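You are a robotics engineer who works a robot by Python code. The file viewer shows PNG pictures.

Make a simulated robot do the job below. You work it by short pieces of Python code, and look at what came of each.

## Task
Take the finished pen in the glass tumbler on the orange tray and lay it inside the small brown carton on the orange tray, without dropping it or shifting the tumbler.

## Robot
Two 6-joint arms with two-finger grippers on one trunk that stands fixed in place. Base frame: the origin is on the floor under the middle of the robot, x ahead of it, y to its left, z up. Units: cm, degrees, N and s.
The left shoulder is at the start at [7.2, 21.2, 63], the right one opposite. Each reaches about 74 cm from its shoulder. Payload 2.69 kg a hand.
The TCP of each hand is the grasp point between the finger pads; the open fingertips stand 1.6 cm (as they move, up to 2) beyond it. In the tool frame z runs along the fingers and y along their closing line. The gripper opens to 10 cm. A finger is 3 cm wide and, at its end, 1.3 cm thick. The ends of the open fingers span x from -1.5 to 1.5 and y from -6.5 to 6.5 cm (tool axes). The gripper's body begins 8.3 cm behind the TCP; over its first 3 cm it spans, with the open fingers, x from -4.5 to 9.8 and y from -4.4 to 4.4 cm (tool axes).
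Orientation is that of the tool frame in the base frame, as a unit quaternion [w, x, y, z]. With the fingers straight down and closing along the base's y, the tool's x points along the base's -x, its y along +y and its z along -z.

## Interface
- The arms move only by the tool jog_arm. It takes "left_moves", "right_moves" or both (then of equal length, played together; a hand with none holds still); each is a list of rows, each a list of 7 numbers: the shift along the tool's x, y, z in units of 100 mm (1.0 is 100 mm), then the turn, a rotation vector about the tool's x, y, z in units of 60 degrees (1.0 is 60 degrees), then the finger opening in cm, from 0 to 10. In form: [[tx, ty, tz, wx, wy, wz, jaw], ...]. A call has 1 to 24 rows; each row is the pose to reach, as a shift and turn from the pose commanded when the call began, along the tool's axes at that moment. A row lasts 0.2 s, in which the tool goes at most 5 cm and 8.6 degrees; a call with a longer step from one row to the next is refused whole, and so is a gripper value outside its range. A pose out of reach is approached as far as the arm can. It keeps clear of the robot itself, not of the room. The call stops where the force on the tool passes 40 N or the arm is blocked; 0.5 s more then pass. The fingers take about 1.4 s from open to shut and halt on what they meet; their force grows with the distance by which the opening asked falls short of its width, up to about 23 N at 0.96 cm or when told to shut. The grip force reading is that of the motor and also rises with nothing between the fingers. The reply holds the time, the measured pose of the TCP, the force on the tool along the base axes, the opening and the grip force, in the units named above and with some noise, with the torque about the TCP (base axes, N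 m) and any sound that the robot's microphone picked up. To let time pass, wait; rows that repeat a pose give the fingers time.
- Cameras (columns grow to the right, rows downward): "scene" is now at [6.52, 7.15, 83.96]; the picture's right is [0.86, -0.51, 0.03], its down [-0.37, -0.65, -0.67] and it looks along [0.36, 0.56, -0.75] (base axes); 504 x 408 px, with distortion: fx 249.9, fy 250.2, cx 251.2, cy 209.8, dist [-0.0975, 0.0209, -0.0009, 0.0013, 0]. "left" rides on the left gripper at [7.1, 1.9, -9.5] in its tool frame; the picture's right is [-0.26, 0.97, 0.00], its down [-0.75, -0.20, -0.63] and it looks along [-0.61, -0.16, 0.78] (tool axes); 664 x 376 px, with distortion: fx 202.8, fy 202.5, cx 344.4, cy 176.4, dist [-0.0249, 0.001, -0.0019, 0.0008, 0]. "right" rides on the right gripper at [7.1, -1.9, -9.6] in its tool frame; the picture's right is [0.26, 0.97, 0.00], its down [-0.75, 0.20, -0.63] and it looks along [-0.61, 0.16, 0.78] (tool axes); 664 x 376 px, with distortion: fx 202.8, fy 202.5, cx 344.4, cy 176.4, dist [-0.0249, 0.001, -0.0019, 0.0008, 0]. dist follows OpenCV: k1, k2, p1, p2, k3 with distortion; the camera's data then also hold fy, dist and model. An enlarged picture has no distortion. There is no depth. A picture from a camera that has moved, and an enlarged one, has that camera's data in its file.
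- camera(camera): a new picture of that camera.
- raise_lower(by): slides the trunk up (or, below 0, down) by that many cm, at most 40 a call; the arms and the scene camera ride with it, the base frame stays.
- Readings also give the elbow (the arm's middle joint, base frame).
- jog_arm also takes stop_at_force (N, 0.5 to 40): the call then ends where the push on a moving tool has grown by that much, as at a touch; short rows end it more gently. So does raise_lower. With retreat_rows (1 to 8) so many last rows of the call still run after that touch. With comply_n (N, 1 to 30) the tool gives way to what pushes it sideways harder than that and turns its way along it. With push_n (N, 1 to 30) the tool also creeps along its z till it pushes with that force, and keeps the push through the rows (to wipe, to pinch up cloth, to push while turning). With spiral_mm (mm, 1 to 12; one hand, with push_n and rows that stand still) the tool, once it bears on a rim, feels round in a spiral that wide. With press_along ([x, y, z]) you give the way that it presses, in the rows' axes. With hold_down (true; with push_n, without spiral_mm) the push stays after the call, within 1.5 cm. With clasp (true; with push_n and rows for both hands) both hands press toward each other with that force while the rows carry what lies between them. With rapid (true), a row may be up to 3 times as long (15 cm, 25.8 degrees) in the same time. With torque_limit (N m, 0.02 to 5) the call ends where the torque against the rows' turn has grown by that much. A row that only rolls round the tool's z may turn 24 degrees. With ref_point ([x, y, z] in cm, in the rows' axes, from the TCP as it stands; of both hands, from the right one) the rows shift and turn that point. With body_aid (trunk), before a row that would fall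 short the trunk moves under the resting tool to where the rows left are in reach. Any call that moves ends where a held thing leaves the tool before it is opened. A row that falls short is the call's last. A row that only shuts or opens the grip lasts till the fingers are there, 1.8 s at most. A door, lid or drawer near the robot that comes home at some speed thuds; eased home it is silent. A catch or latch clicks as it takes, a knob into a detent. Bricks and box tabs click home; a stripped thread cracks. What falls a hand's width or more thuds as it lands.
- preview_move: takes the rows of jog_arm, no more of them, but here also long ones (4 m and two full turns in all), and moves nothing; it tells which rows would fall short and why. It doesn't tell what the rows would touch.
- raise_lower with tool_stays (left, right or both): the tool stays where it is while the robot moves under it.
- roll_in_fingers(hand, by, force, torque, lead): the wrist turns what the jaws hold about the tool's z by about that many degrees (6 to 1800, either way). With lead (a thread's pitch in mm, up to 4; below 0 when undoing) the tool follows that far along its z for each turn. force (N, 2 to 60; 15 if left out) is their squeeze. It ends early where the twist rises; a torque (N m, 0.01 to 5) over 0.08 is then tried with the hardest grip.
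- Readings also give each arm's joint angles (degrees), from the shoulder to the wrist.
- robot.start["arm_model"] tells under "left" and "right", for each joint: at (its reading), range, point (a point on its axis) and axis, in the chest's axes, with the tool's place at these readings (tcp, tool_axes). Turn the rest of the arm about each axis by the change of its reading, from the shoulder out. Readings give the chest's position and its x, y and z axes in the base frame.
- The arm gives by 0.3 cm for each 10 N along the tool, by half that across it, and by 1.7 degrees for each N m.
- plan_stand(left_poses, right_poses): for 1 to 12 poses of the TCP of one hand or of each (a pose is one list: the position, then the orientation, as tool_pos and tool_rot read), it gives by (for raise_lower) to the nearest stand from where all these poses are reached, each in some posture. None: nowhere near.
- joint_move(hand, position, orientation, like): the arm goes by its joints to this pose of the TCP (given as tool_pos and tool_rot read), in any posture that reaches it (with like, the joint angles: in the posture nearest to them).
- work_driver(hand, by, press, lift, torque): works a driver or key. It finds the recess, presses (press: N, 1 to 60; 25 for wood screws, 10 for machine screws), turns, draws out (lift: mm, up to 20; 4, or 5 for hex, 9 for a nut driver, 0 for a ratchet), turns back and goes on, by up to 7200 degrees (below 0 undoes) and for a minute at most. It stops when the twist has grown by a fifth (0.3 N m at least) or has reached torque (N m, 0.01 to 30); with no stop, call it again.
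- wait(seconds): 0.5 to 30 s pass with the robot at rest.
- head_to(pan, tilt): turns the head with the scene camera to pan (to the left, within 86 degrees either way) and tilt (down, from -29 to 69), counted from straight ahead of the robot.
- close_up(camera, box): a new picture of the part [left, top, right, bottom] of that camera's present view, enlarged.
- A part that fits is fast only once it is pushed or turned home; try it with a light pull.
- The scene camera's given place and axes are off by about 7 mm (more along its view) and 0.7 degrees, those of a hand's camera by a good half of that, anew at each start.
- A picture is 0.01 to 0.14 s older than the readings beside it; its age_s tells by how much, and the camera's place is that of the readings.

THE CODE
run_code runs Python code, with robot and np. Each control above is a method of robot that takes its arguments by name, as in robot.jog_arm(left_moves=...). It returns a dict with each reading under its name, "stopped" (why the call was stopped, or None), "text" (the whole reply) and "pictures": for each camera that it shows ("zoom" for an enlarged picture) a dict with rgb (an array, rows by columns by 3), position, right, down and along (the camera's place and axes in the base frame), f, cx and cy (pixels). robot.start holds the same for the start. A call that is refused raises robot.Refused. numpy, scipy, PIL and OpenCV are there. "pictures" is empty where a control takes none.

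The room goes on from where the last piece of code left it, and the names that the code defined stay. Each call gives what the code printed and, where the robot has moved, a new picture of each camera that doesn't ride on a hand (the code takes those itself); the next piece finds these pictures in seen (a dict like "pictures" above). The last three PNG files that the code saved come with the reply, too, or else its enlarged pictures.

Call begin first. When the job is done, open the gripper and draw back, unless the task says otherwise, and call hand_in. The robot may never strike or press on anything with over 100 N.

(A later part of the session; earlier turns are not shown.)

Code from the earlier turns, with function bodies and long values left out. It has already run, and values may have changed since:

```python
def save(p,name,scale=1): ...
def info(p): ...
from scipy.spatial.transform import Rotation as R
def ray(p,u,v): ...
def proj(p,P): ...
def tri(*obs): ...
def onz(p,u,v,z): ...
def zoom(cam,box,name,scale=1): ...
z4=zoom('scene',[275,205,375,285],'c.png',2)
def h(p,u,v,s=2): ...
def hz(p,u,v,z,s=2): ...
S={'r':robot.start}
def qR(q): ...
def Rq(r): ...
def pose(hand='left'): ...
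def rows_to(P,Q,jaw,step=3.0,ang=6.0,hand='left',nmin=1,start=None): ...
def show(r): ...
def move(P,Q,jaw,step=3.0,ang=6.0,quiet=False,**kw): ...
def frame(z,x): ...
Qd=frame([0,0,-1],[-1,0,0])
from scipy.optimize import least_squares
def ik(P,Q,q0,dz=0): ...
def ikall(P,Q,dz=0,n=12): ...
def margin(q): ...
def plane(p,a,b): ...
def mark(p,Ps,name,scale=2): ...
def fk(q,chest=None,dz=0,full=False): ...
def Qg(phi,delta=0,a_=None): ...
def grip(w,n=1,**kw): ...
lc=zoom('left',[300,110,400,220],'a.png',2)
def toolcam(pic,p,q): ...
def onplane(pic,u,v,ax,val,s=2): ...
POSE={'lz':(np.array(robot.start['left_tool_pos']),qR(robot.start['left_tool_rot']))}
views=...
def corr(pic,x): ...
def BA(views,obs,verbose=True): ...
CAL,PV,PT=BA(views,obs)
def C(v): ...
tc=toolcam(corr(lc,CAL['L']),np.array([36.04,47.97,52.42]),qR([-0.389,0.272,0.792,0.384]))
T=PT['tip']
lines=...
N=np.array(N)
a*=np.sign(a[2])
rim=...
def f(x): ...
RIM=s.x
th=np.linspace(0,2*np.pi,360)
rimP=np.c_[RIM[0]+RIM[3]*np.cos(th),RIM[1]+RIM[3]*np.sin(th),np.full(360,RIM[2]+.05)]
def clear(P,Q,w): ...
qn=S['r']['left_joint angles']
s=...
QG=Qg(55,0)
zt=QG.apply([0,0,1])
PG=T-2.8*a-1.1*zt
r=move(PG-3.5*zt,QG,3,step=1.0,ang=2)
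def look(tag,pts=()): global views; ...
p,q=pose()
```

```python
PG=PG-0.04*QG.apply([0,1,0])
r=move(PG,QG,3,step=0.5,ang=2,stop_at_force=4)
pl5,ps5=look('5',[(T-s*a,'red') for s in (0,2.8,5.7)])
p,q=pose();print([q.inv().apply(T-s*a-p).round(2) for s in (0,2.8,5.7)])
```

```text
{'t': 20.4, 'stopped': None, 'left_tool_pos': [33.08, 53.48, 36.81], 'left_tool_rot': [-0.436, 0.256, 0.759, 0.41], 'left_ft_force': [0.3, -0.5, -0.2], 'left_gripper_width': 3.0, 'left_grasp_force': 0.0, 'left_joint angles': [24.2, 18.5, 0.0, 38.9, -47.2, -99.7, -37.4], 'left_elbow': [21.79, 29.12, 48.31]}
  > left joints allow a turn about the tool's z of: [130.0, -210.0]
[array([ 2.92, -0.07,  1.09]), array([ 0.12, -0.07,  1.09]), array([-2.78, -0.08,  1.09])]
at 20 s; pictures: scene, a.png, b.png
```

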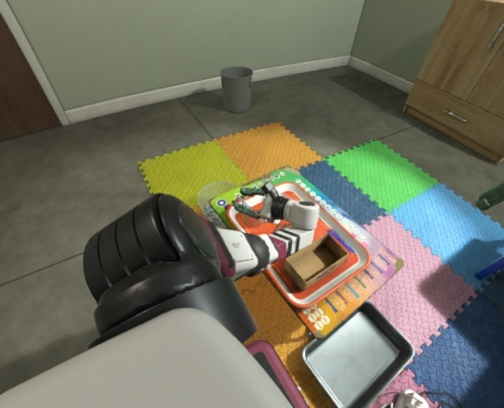

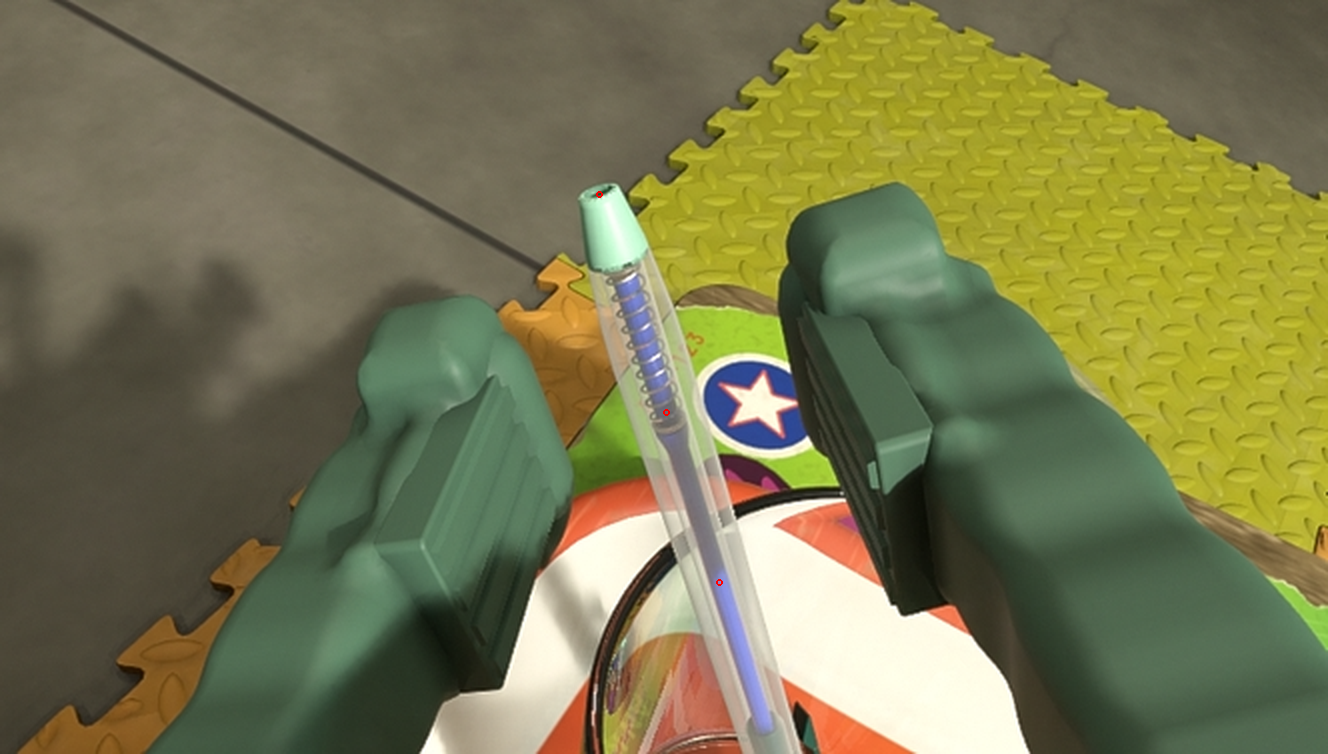

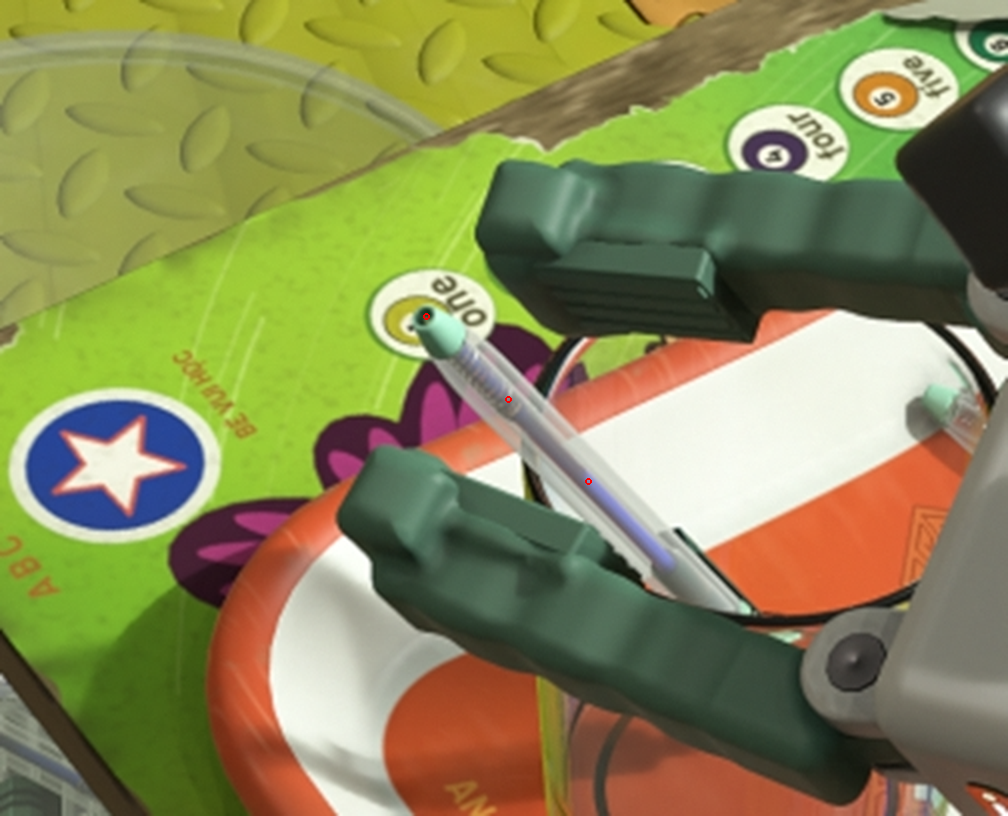

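```python
r=robot.jog_arm(left_moves=[[0.005,0,0.022,0,0,0,3]]*2);S['r']=r
rows=[[0,0,0,0,0,0,w] for w in (2.6,2.2,1.8,1.5)]
r=robot.jog_arm(left_moves=rows);S['r']=r;show(r)
rows=[[0,0,0,0,0,0,w] for w in (1.15,0.8,0.45,0.0,0.0,0.0)]
r=robot.jog_arm(left_moves=rows);S['r']=r;show(r)
pl6,ps6=look('6',[(T-s*a,'red') for s in (0,2.8,5.7)])
p,q=pose();print([q.inv().apply(T-s*a-p).round(2) for s in (0,2.8,5.7)])
```

```text
{'t': 23.0, 'stopped': None, 'left_tool_pos': [32.87, 53.61, 36.86], 'left_tool_rot': [-0.438, 0.259, 0.757, 0.41], 'left_ft_force': [-0.3, 0.2, -0.4], 'left_gripper_width': 1.51, 'left_grasp_force': 0.0, 'left_joint angles': [24.1, 18.7, 0.0, 38.7, -47.2, -99.4, -37.6], 'left_elbow': [22.02, 29.42, 48.4]}
  > left joints allow a turn about the tool's z of: [130.0, -210.0]
{'t': 29.4, 'stopped': None, 'left_tool_pos': [32.84, 53.55, 36.8], 'left_tool_rot': [-0.438, 0.258, 0.756, 0.413], 'left_ft_force': [0.7, 1.3, 0.2], 'left_gripper_width': 0.89, 'left_grasp_force': 8.1, 'left_joint angles': [24.0, 18.6, 0.0, 38.6, -47.5, -99.3, -37.2], 'left_elbow': [22.06, 29.14, 48.47]}
  > left joints allow a turn about the tool's z of: [130.0, -210.0]
[array([2.8 , 0.05, 0.94]), array([0.  , 0.06, 0.92]), array([-2.9 ,  0.07,  0.91])]
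at 29 s; pictures: scene, a.png, b.png
```

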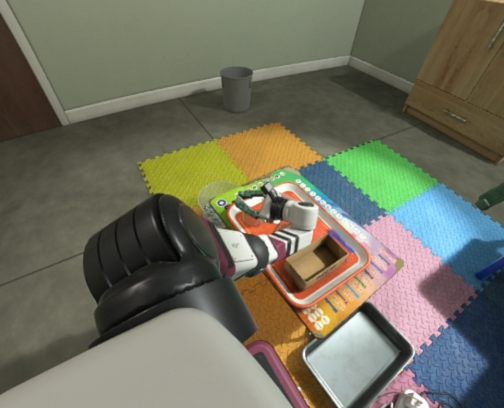

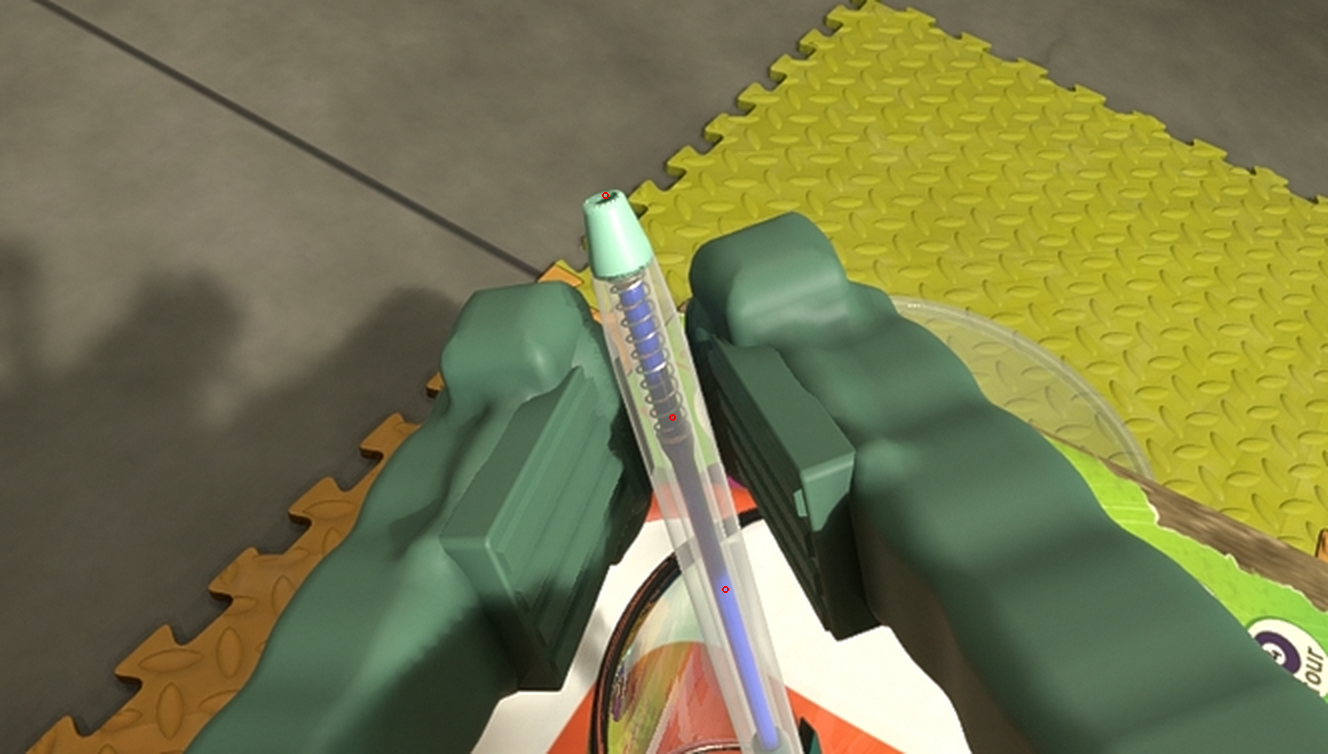

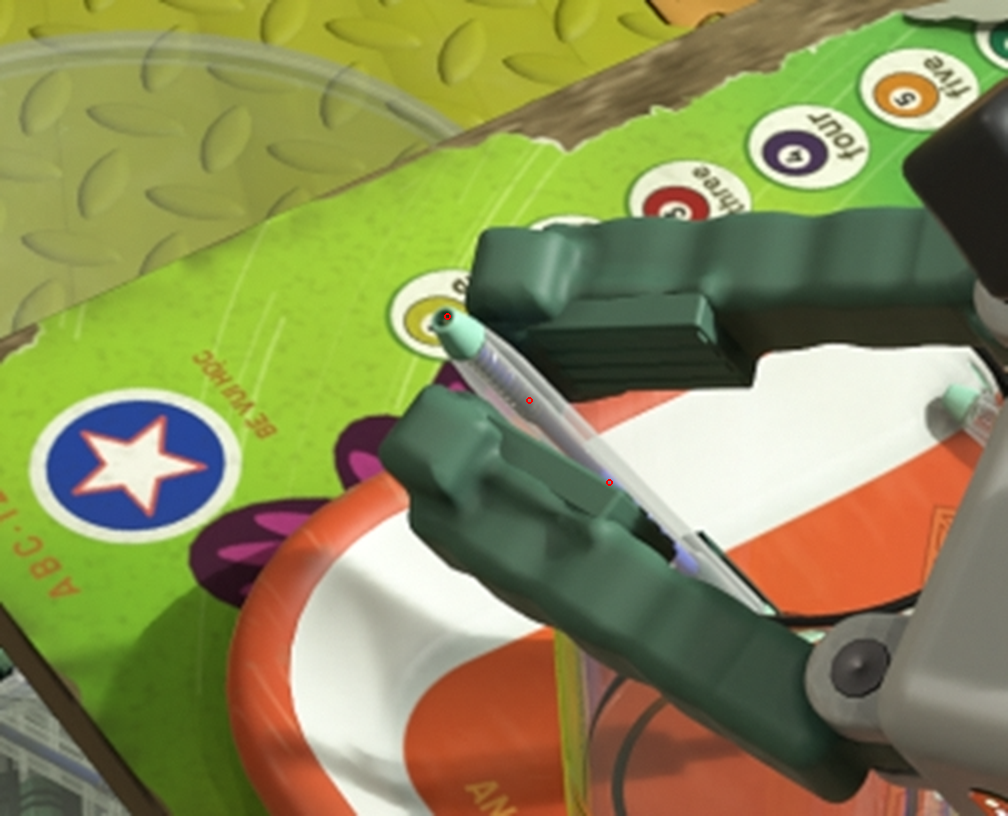

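```python
r=robot.wait(seconds=1.0);S['r']=r;show(r)
p,q=pose();PEN0=(q.inv().apply(T-p),q.inv().apply(a));print(PEN0)
r=move(p+[0,0,1.5],q,0,step=0.4,stop_at_force=5)
def penpts():
    p,q=pose();return [(p+q.apply(PEN0[0]-s*PEN0[1]),'red') for s in (0,2.8,5.7,10,14.7)]
pl7,ps7=look('7',penpts())
```

```text
{'t': 30.4, 'stopped': None, 'left_tool_pos': [32.84, 53.55, 36.8], 'left_tool_rot': [-0.438, 0.258, 0.756, 0.413], 'left_ft_force': [0.4, -0.4, 0.8], 'left_gripper_width': 0.89, 'left_grasp_force': 8.0, 'left_joint angles': [24.0, 18.6, 0.0, 38.6, -47.5, -99.3, -37.2], 'left_elbow': [22.06, 29.14, 48.47]}
(array([2.80155678, 0.05407627, 0.93567235]), array([ 0.99998093, -0.00350243,  0.00508591]))
{'t': 31.6, 'stopped': None, 'left_tool_pos': [32.92, 53.62, 38.26], 'left_tool_rot': [-0.438, 0.256, 0.758, 0.41], 'left_ft_force': [0.9, 1.1, 1.5], 'left_gripper_width': 0.89, 'left_grasp_force': 8.4, 'left_joint angles': [22.8, 19.3, 0.0, 44.4, -47.4, -102.3, -40.9], 'left_elbow': [21.56, 29.54, 48.0]}
  > left joints allow a turn about the tool's z of: [120.0, -210.0]
at 32 s; pictures: scene, a.png, b.png
```

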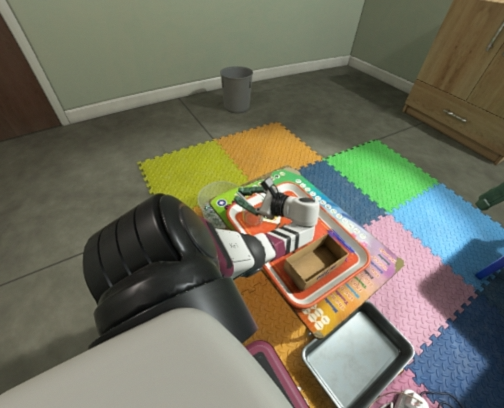

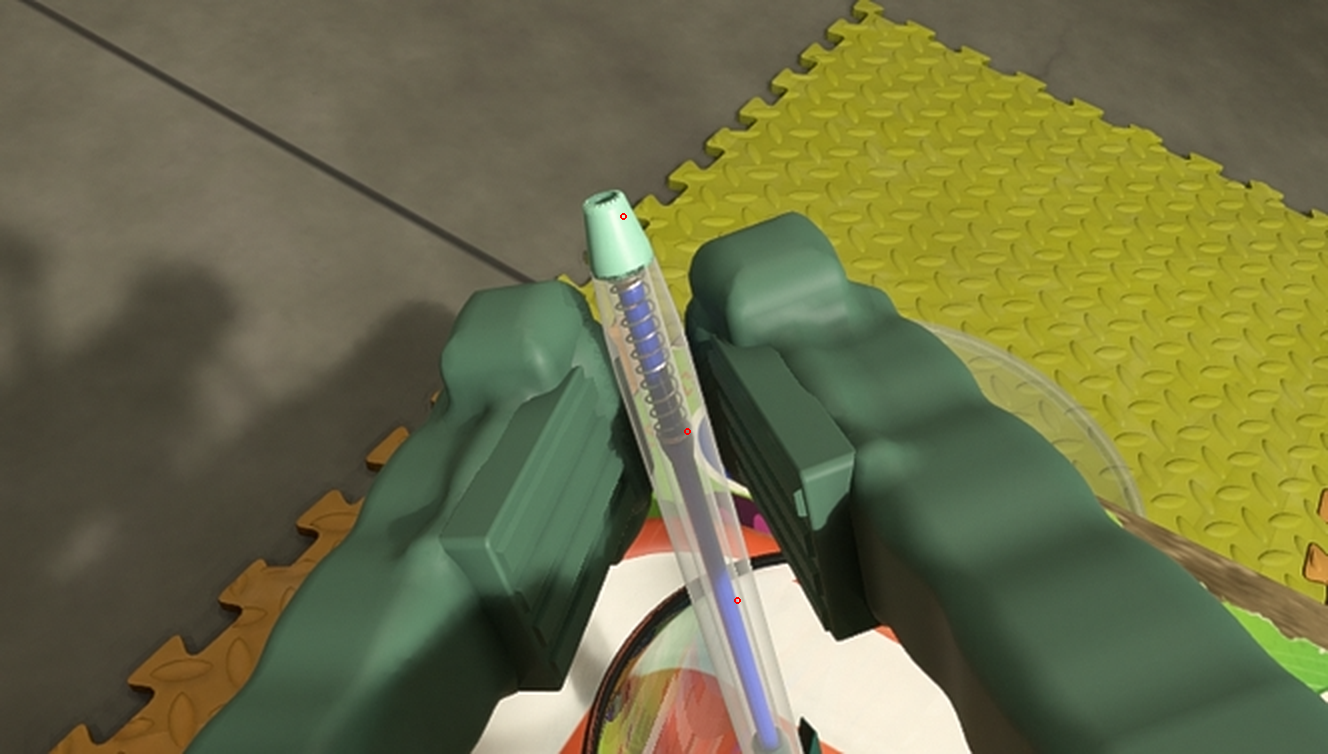

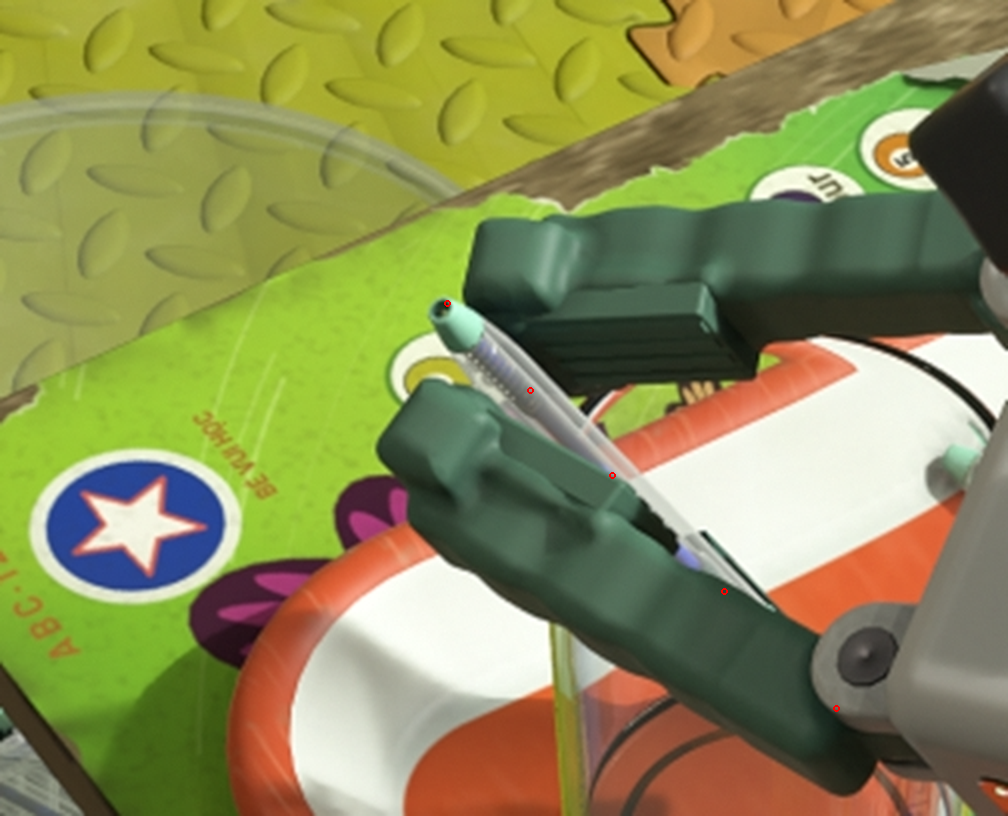

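```python
r=robot.raise_lower(by=6,stop_at_force=5);S['r']=r;show(r)
pa=zoom('left',[270,70,420,300],'c.png',2)
if not r['stopped']:
    r=robot.raise_lower(by=9,stop_at_force=5);S['r']=r;show(r)
pl8=zoom('left',[270,70,420,300],'a.png',2)
ps8=zoom('scene',[220,180,330,280],'b.png',2)
```

```text
{'t': 35.8, 'stopped': None, 'left_tool_pos': [32.87, 53.61, 44.31], 'left_tool_rot': [-0.437, 0.257, 0.758, 0.411], 'left_ft_force': [0.2, 0.1, -0.7], 'left_gripper_width': 0.89, 'left_grasp_force': 8.2, 'left_joint angles': [22.9, 19.5, 0.0, 44.7, -47.3, -102.4, -41.3], 'left_elbow': [21.5, 29.73, 53.91]}
{'t': 42.0, 'stopped': None, 'left_tool_pos': [32.65, 53.68, 53.34], 'left_tool_rot': [-0.435, 0.258, 0.759, 0.411], 'left_ft_force': [-0.3, -0.4, -0.6], 'left_gripper_width': 0.89, 'left_grasp_force': 8.4, 'left_joint angles': [23.6, 19.4, 0.0, 43.3, -47.3, -101.7, -40.7], 'left_elbow': [21.74, 29.87, 63.36]}
at 42 s; pictures: scene, c.png, a.png, b.png
```

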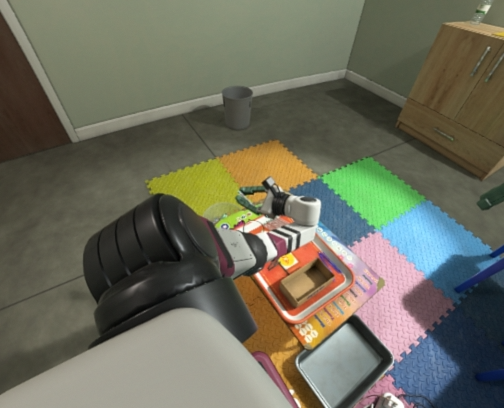

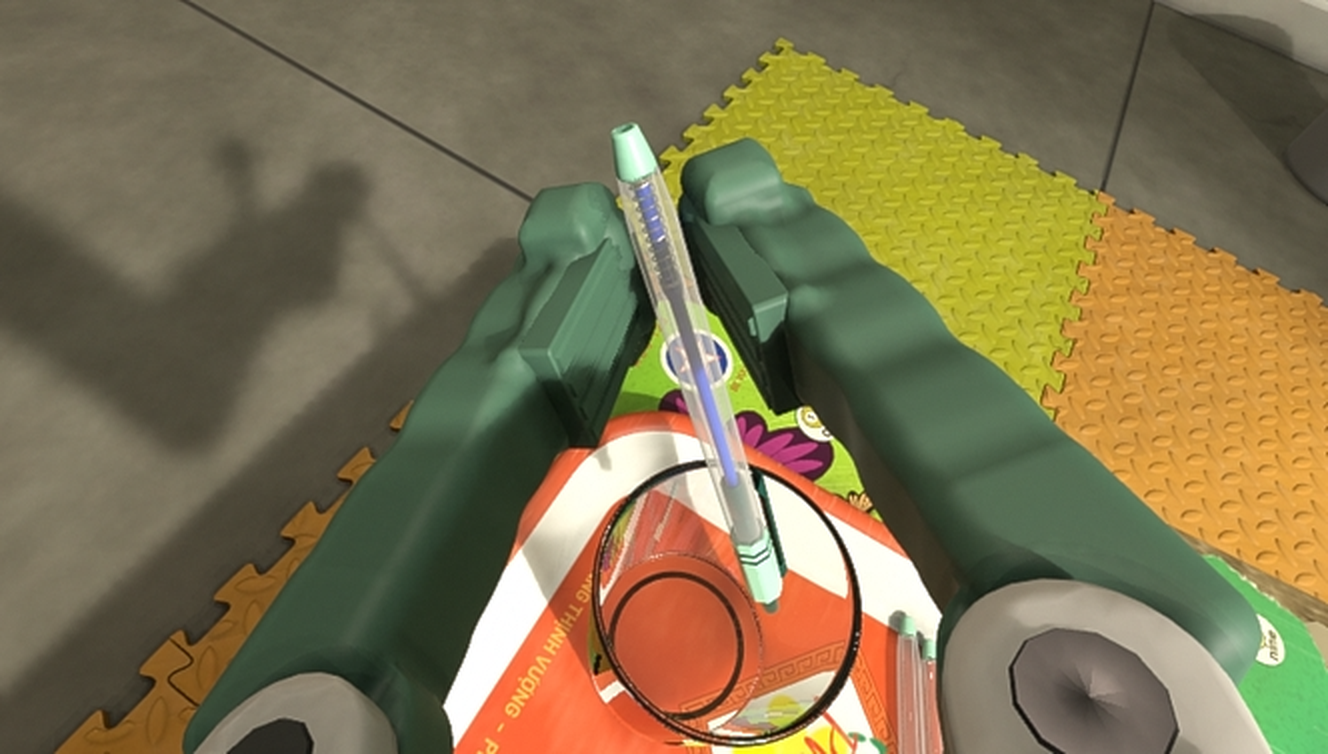

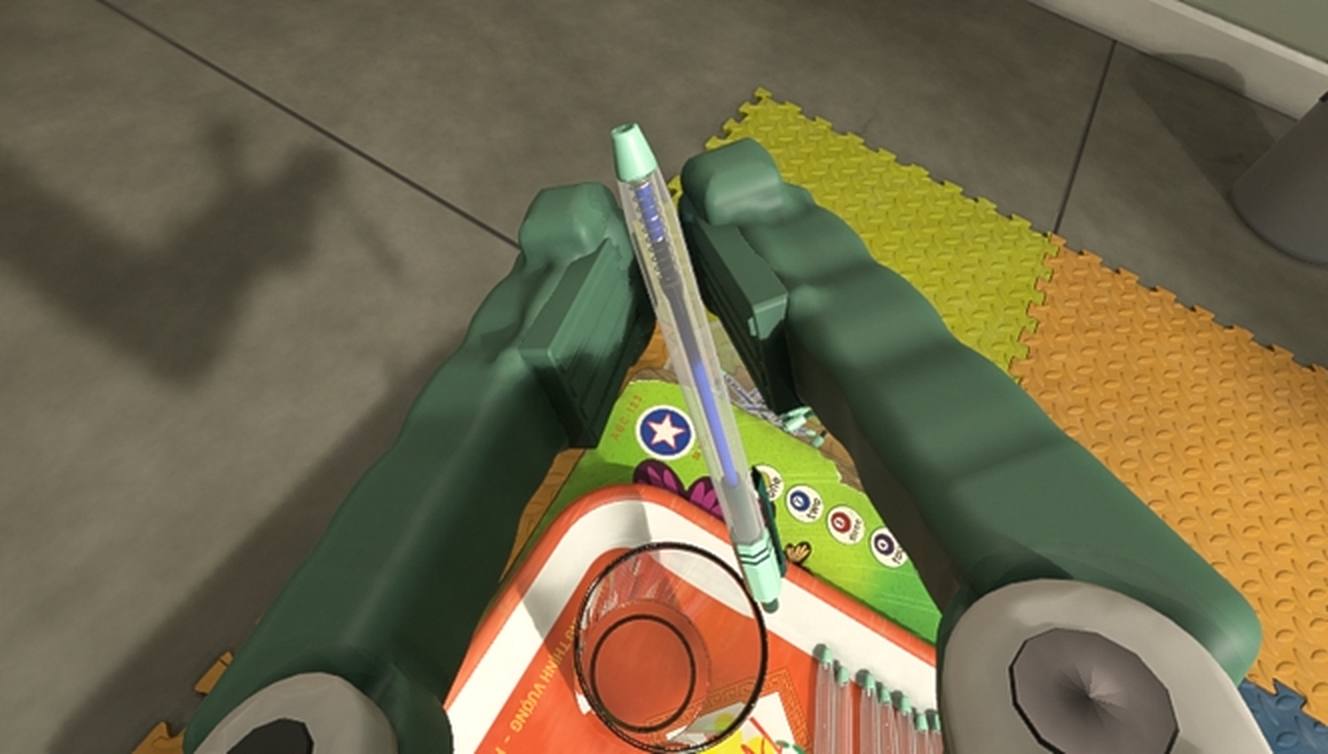

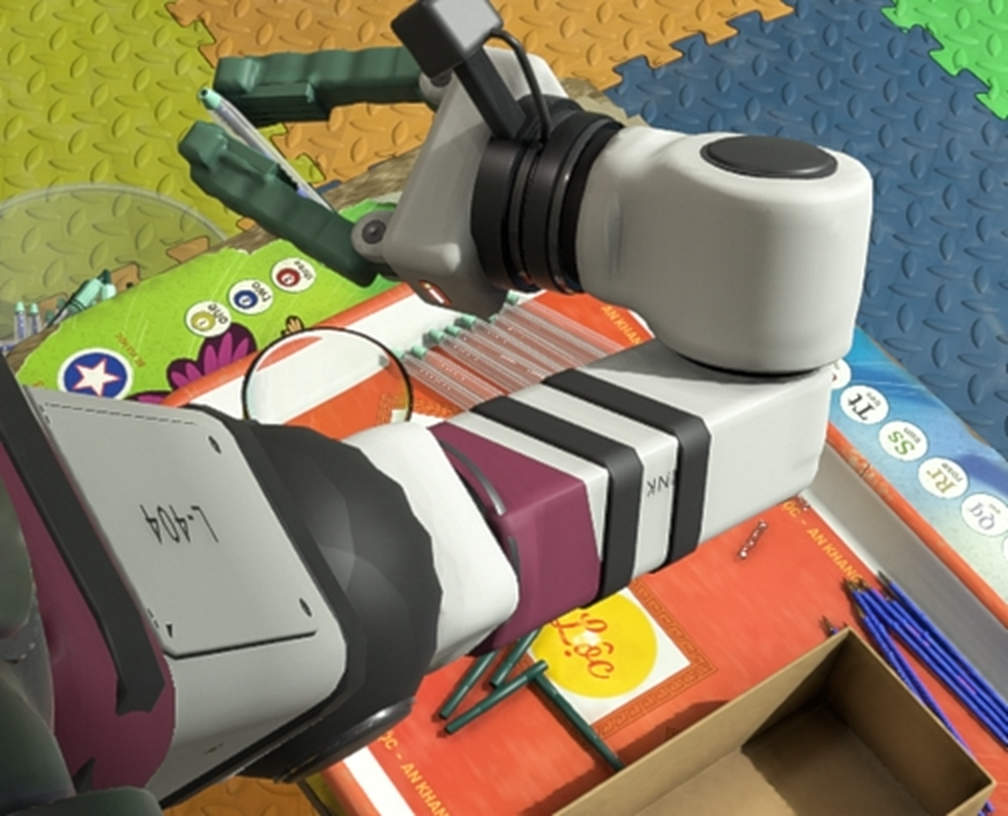

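```python
zc=zoom('scene',[272,250,344,314],'a.png',2)
p,q=pose()
QC=R.from_euler('z',2.6,degrees=True)*Qd;PC=np.array([38.6,28.3,43.])
rows=rows_to(PC,QC,0,1.5,3.8);print(len(rows));print(robot.preview_move(left_moves=rows[:24])['text'])
qq=S['r']['left_joint angles']
for row in rows[::2]+rows[-1:]:
    P=p+q.apply(np.array(row[:3])*10);Q=q*R.from_rotvec(np.array(row[3:6])*60,degrees=True)
    qq,e=ik(P,Q,qq);print(P.round(1),(P+Q.apply([-11.9,0,1])).round(1),qq.round(),round(e,2))
```

```text
22
left hand would fall short: row 8, 9, 10, 11, 12, 13, 14, 15, 16, 17, 18, 19, 20, 21 (row 8: joint 5 at its end (1 is at the shoulder); short by 1.3 cm and 4.0 degrees; another posture of the arm reaches the last pose; with body_aid the robot looks for a place from which the rows are in reach)
[32.9 52.5 52.9] [38.7 52.7 42.4] [  26.   19.    0.   43.  -45. -103.  -39.] 0.0
[33.5 50.2 51.9] [40.2 49.9 42.1] [  26.   17.    0.   47.  -39. -106.  -37.] 0.0
[34.  47.9 51. ] [41.6 47.3 41.8] [  27.   16.    0.   51.  -34. -109.  -33.] 0.0
[34.5 45.6 50.1] [43.  44.7 41.6] [  27.   15.    0.   55.  -28. -111.  -29.] 0.0
[35.1 43.3 49.1] [44.3 42.2 41.5] [  26.   14.    0.   59.  -22. -113.  -25.] 0.0
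[35.6 41.  48.2] [45.5 39.9 41.5] [  26.   13.    0.   64.  -17. -114.  -20.] 0.0
[36.2 38.7 47.2] [46.6 37.6 41.6] [  24.   12.    0.   69.  -11. -114.  -15.] 0.0
[36.7 36.4 46.3] [47.7 35.5 41.7] [  23.   11.    0.   73.   -6. -114.  -10.] 0.0
[37.2 34.1 45.4] [48.6 33.5 41.8] [  21.   10.    0.   78.   -2. -112.   -5.] 0.0
[37.8 31.8 44.4] [49.5 31.5 41.9] [  19.    9.    0.   82.    2. -109.    0.] 0.0
[38.3 29.5 43.5] [50.2 29.7 42. ] [  16.    7.    0.   85.    6. -105.    5.] 0.0
[38.6 28.3 43. ] [50.5 28.8 42. ] [  15.    6.    0.   86.    7. -103.    7.] 0.0
at 42 s; pictures: scene, a.png
```

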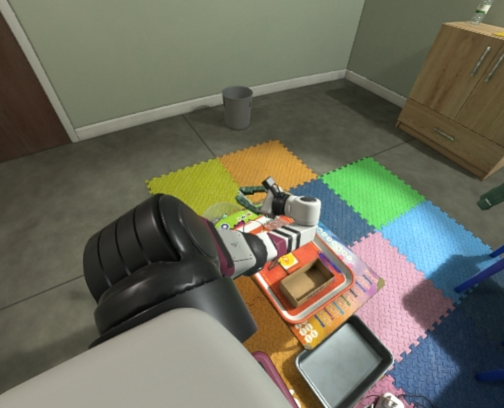

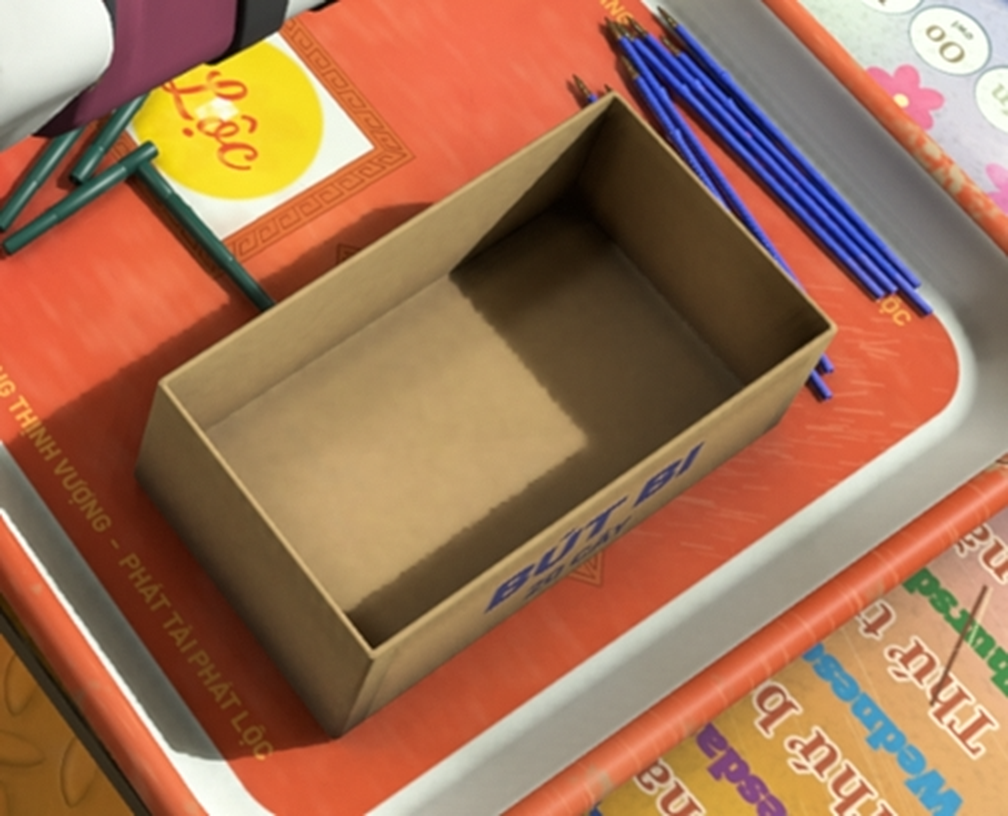

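```python
cz4=corr(z4,CAL['S']);czc=corr(zc,CAL['S'])
CT=[tri(h(cz4,*u1),h(czc,*u2)) for u1,u2 in [((372,615),(373,656)),((145,364),(161,382)),((590,108),(613,92)),((830,319),(837,327)),((328,724),(337,738)),((114,482),(136,474)),((757,440),(778,424))]]
for c in CT:print(c)
r=robot.raise_lower(by=5);S['r']=r;show(r)
p,q=pose()
PC=np.array([38.6,28.3,43.])
rows=rows_to(PC,QC,0,1.5,3.6);print(len(rows));pv=robot.preview_move(left_moves=rows[:24])['text'];print(pv)
qq=S['r']['left_joint angles']
for row in rows[::3]+rows[-1:]:
    P=p+q.apply(np.array(row[:3])*10);Q=q*R.from_rotvec(np.array(row[3:6])*60,degrees=True)
    qq,e=ik(P,Q,qq);print(P.round(1),(P+Q.apply([-11.9,0,1])).round(1),qq.round(),round(e,2))
```

```text
(array([35.29, 23.69, 31.04]), [0.0, 0.0])
(array([35.06, 32.63, 30.59]), [0.02, 0.02])
(array([51.79, 33.4 , 30.67]), [0.02, 0.02])
(array([52.4 , 24.59, 30.5 ]), [0.03, 0.03])
(array([35.29, 23.62, 25.33]), [0.04, 0.04])
(array([35.08, 32.66, 24.58]), [0.02, 0.02])
(array([52.25, 24.5 , 24.64]), [0.03, 0.03])
{'t': 43.2, 'stopped': None, 'left_tool_pos': [32.94, 53.59, 58.38], 'left_tool_rot': [-0.436, 0.258, 0.759, 0.41], 'left_ft_force': [0.7, 0.1, 1.0], 'left_gripper_width': 0.89, 'left_grasp_force': 8.1, 'left_joint angles': [24.2, 19.3, 0.0, 42.4, -47.1, -101.6, -40.4], 'left_elbow': [22.02, 29.68, 68.51]}
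23
every row is in reach
[33.2 52.5 57.7] [39.  52.7 47.3] [  27.   18.    0.   40.  -44. -102.  -38.] 0.0
[33.9 49.2 55.7] [41.  48.7 46.1] [  28.   16.    0.   43.  -36. -105.  -33.] 0.0
[34.7 45.9 53.7] [42.9 45.  45.1] [  28.   14.    0.   48.  -28. -107.  -27.] 0.0
[35.4 42.6 51.7] [44.8 41.5 44.4] [  28.   13.    0.   53.  -20. -108.  -21.] 0.0
[36.1 39.3 49.7] [46.4 38.2 43.7] [  26.   11.    0.   59.  -13. -107.  -14.] 0.0
[36.9 36.  47.7] [47.9 35.1 43.2] [  23.   10.    0.   64.   -6. -105.   -8.] 0.0
[37.6 32.7 45.7] [49.2 32.3 42.7] [  20.    8.    0.   69.    0. -100.   -1.] 0.0
[38.4 29.4 43.7] [50.2 29.7 42.2] [ 17.   6.   0.  73.   5. -93.   4.] 0.0
[38.6 28.3 43. ] [50.5 28.8 42. ] [ 16.   6.   0.  74.   6. -90.   6.] 0.0
at 43 s; pictures: scene
```

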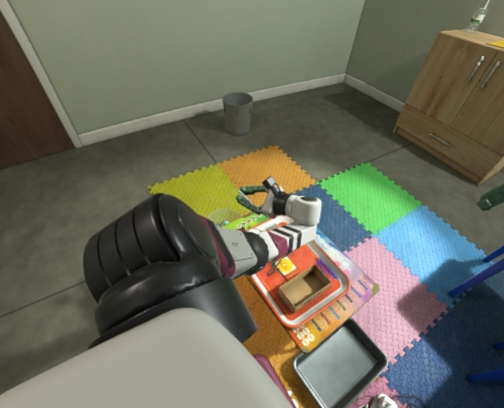

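```python
r=robot.jog_arm(left_moves=rows);S['r']=r;show(r)
pl9=zoom('left',[230,70,470,300],'a.png',2)
ps9=zoom('scene',[250,230,350,320],'b.png',2)
```

```text
{'t': 48.4, 'stopped': None, 'left_tool_pos': [38.39, 28.39, 43.05], 'left_tool_rot': [-0.001, -0.027, 1.0, 0.003], 'left_ft_force': [0.1, 0.6, -0.3], 'left_gripper_width': 0.89, 'left_grasp_force': 8.3, 'left_joint angles': [13.7, 5.3, 0.0, 75.9, 5.4, -91.0, 5.8], 'left_elbow': [16.86, 23.63, 64.67]}
  > left joints allow a turn about the tool's z of: [170.0, -160.0]
at 48 s; pictures: scene, a.png, b.png
```

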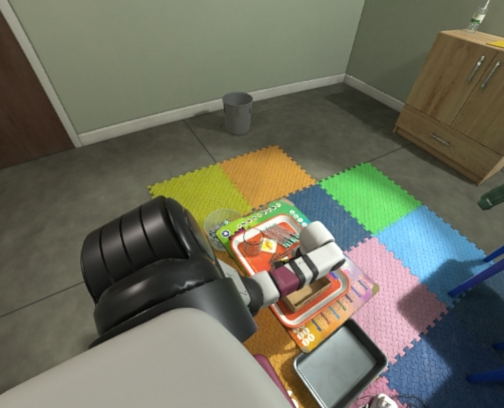

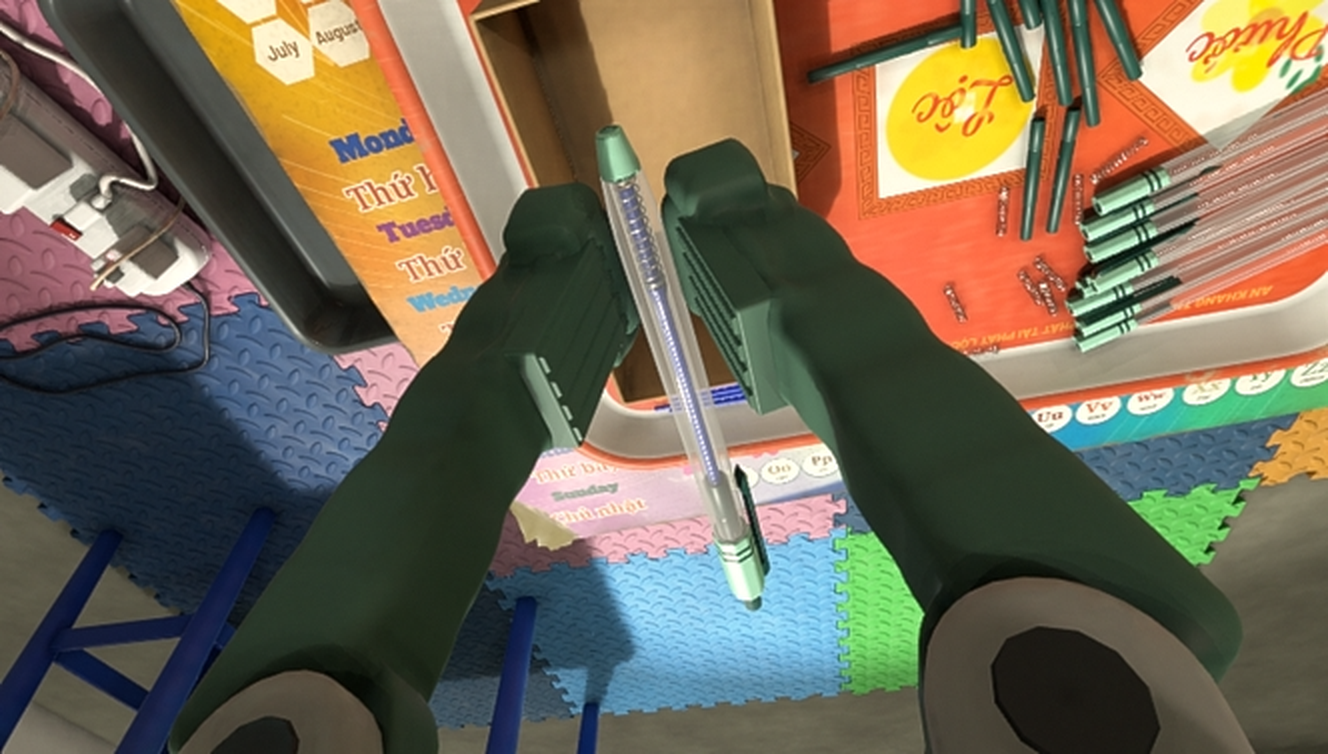

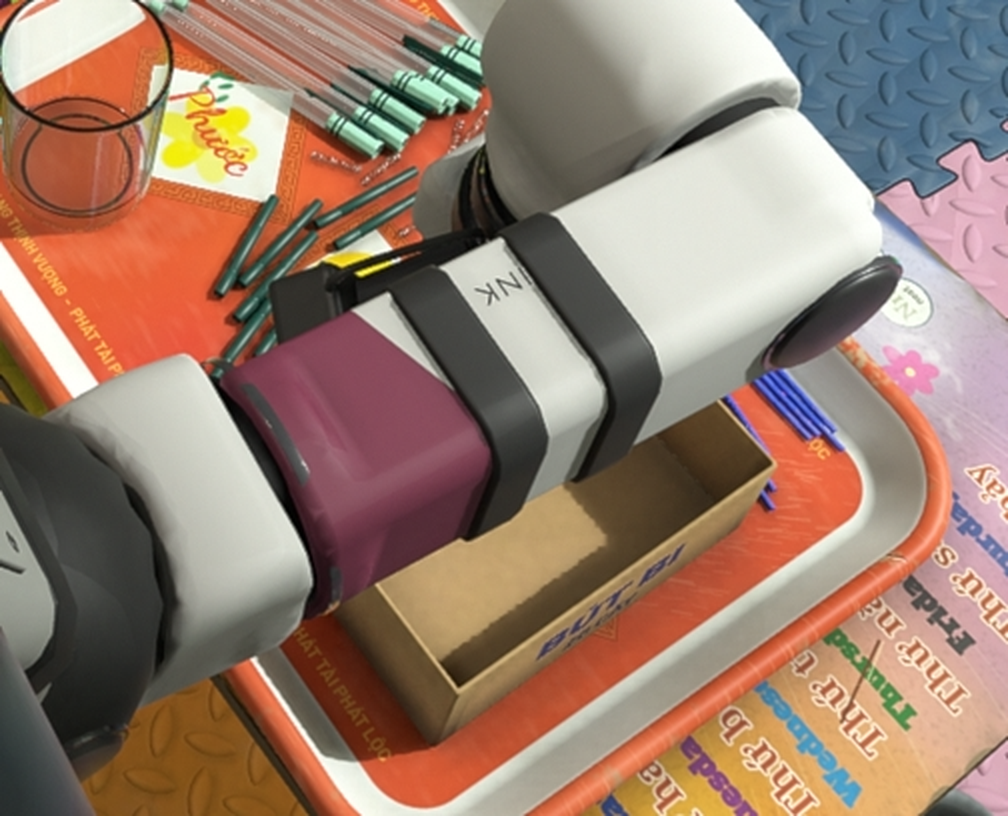

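```python
pl10=zoom('left',[250,10,410,210],'a.png',2);c10=corr(pl10,CAL['L'])
CR=[np.array(x) for x in ([35.35,23.7,30.7],[35.0,32.6,30.7],[51.75,33.4,30.7],[52.25,24.5,30.7])]
mark(c10,[(c,'red') for c in CR]+[(c-[0,0,5.8],'blue') for c in CR]+penpts(),'a.png')
c9=corr(pl9,CAL['L'])
print('nearR',tri(h(cz4,372,615),h(czc,373,656),h(c9,470,13)))
print('far edge',hz(c9,626,403,30.7),hz(c9,735,384,30.7))
print('left edge',hz(c9,778,20,30.7),hz(c9,797,185,30.7))
p,q=pose();tc=toolcam(c9,p,q)
print('pen tip, end in tool',onplane(tc,608,130,2,0.95),onplane(tc,753,606,2,0.9))
```

```text
nearR (array([35.33, 23.68, 31.03]), [0.04, 0.04, 0.08])
far edge [52.43 24.53 30.7 ] [52.29 29.61 30.7 ]
left edge [37.56 32.69 30.7 ] [43.14 32.94 30.7 ]
pen tip, end in tool [2.66 0.02 0.95] [-12.44   0.     0.9 ]
at 48 s; pictures: a.png
```

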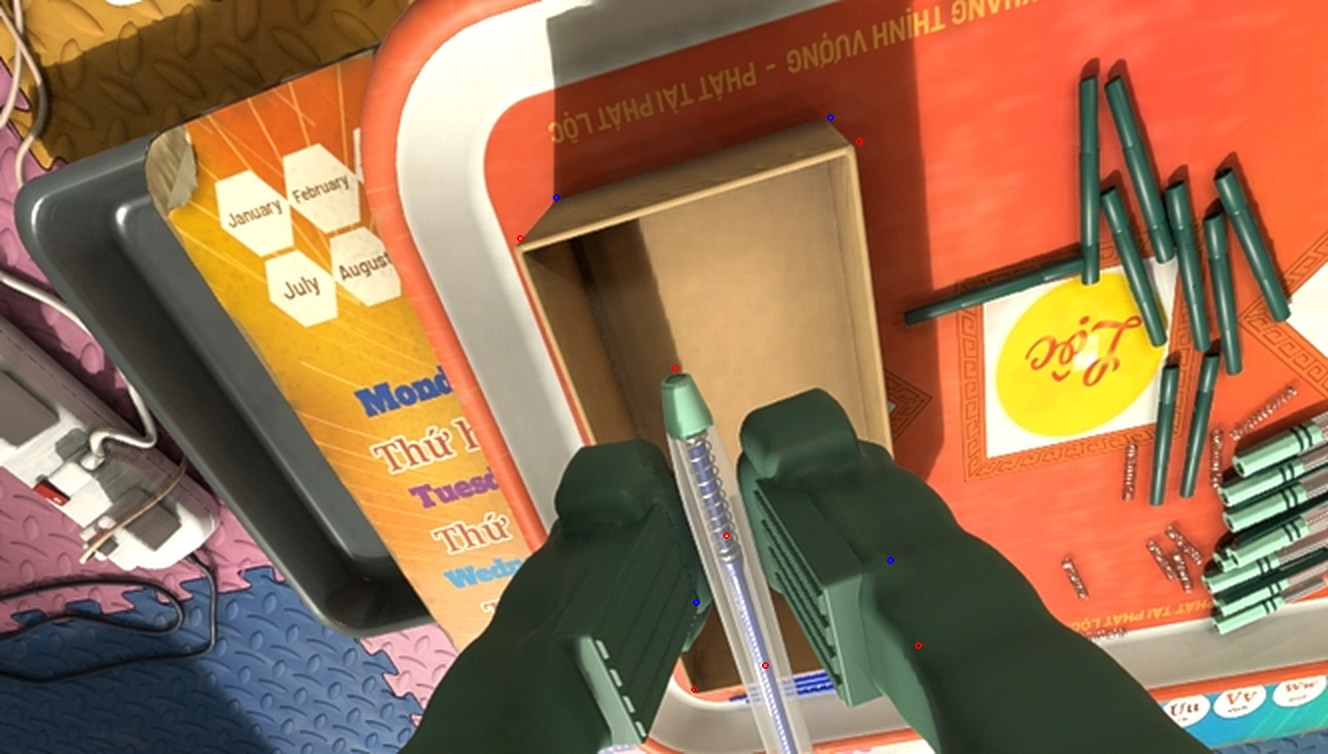

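```python
for uv in [(395,410),(360,465),(280,580),(920,310),(1030,410),(1180,525)]: print(onplane(tc,*uv,0,0.7))
print([hz(c10,*uv,30.9).tolist() for uv in [(516,248),(853,146)]])
r=move([39.05,28.33,33.5],QC,0,step=1.0,stop_at_force=5)
pl11=zoom('left',[230,10,470,280],'a.png',2);c11=corr(pl11,CAL['L'])
mark(c11,[(c,'red') for c in CR]+[(c-[0,0,5.8],'blue') for c in CR],'a.png')
ps11=zoom('scene',[270,250,345,320],'b.png',2)
```

```text
[ 0.7  -3.69 -2.57]
[ 0.7  -3.88 -3.57]
[ 0.7  -4.3  -5.22]
[ 0.7   3.75 -2.68]
[ 0.7   4.24 -4.6 ]
[ 0.7   4.78 -6.11]
[[35.51, 23.55, 30.9], [35.04, 32.42, 30.9]]
{'t': 53.3, 'stopped': None, 'left_tool_pos': [39.14, 28.3, 33.3], 'left_tool_rot': [0.005, -0.022, 1.0, 0.001], 'left_ft_force': [-0.2, -0.1, -0.5], 'left_gripper_width': 0.89, 'left_grasp_force': 8.4, 'left_joint angles': [25.7, 5.2, 0.0, 31.5, 7.5, -57.8, 3.5], 'left_elbow': [22.42, 22.62, 67.36]}
  > left joints allow a turn about the tool's z of: [170.0, -160.0]
at 53 s; pictures: scene, a.png, b.png
```

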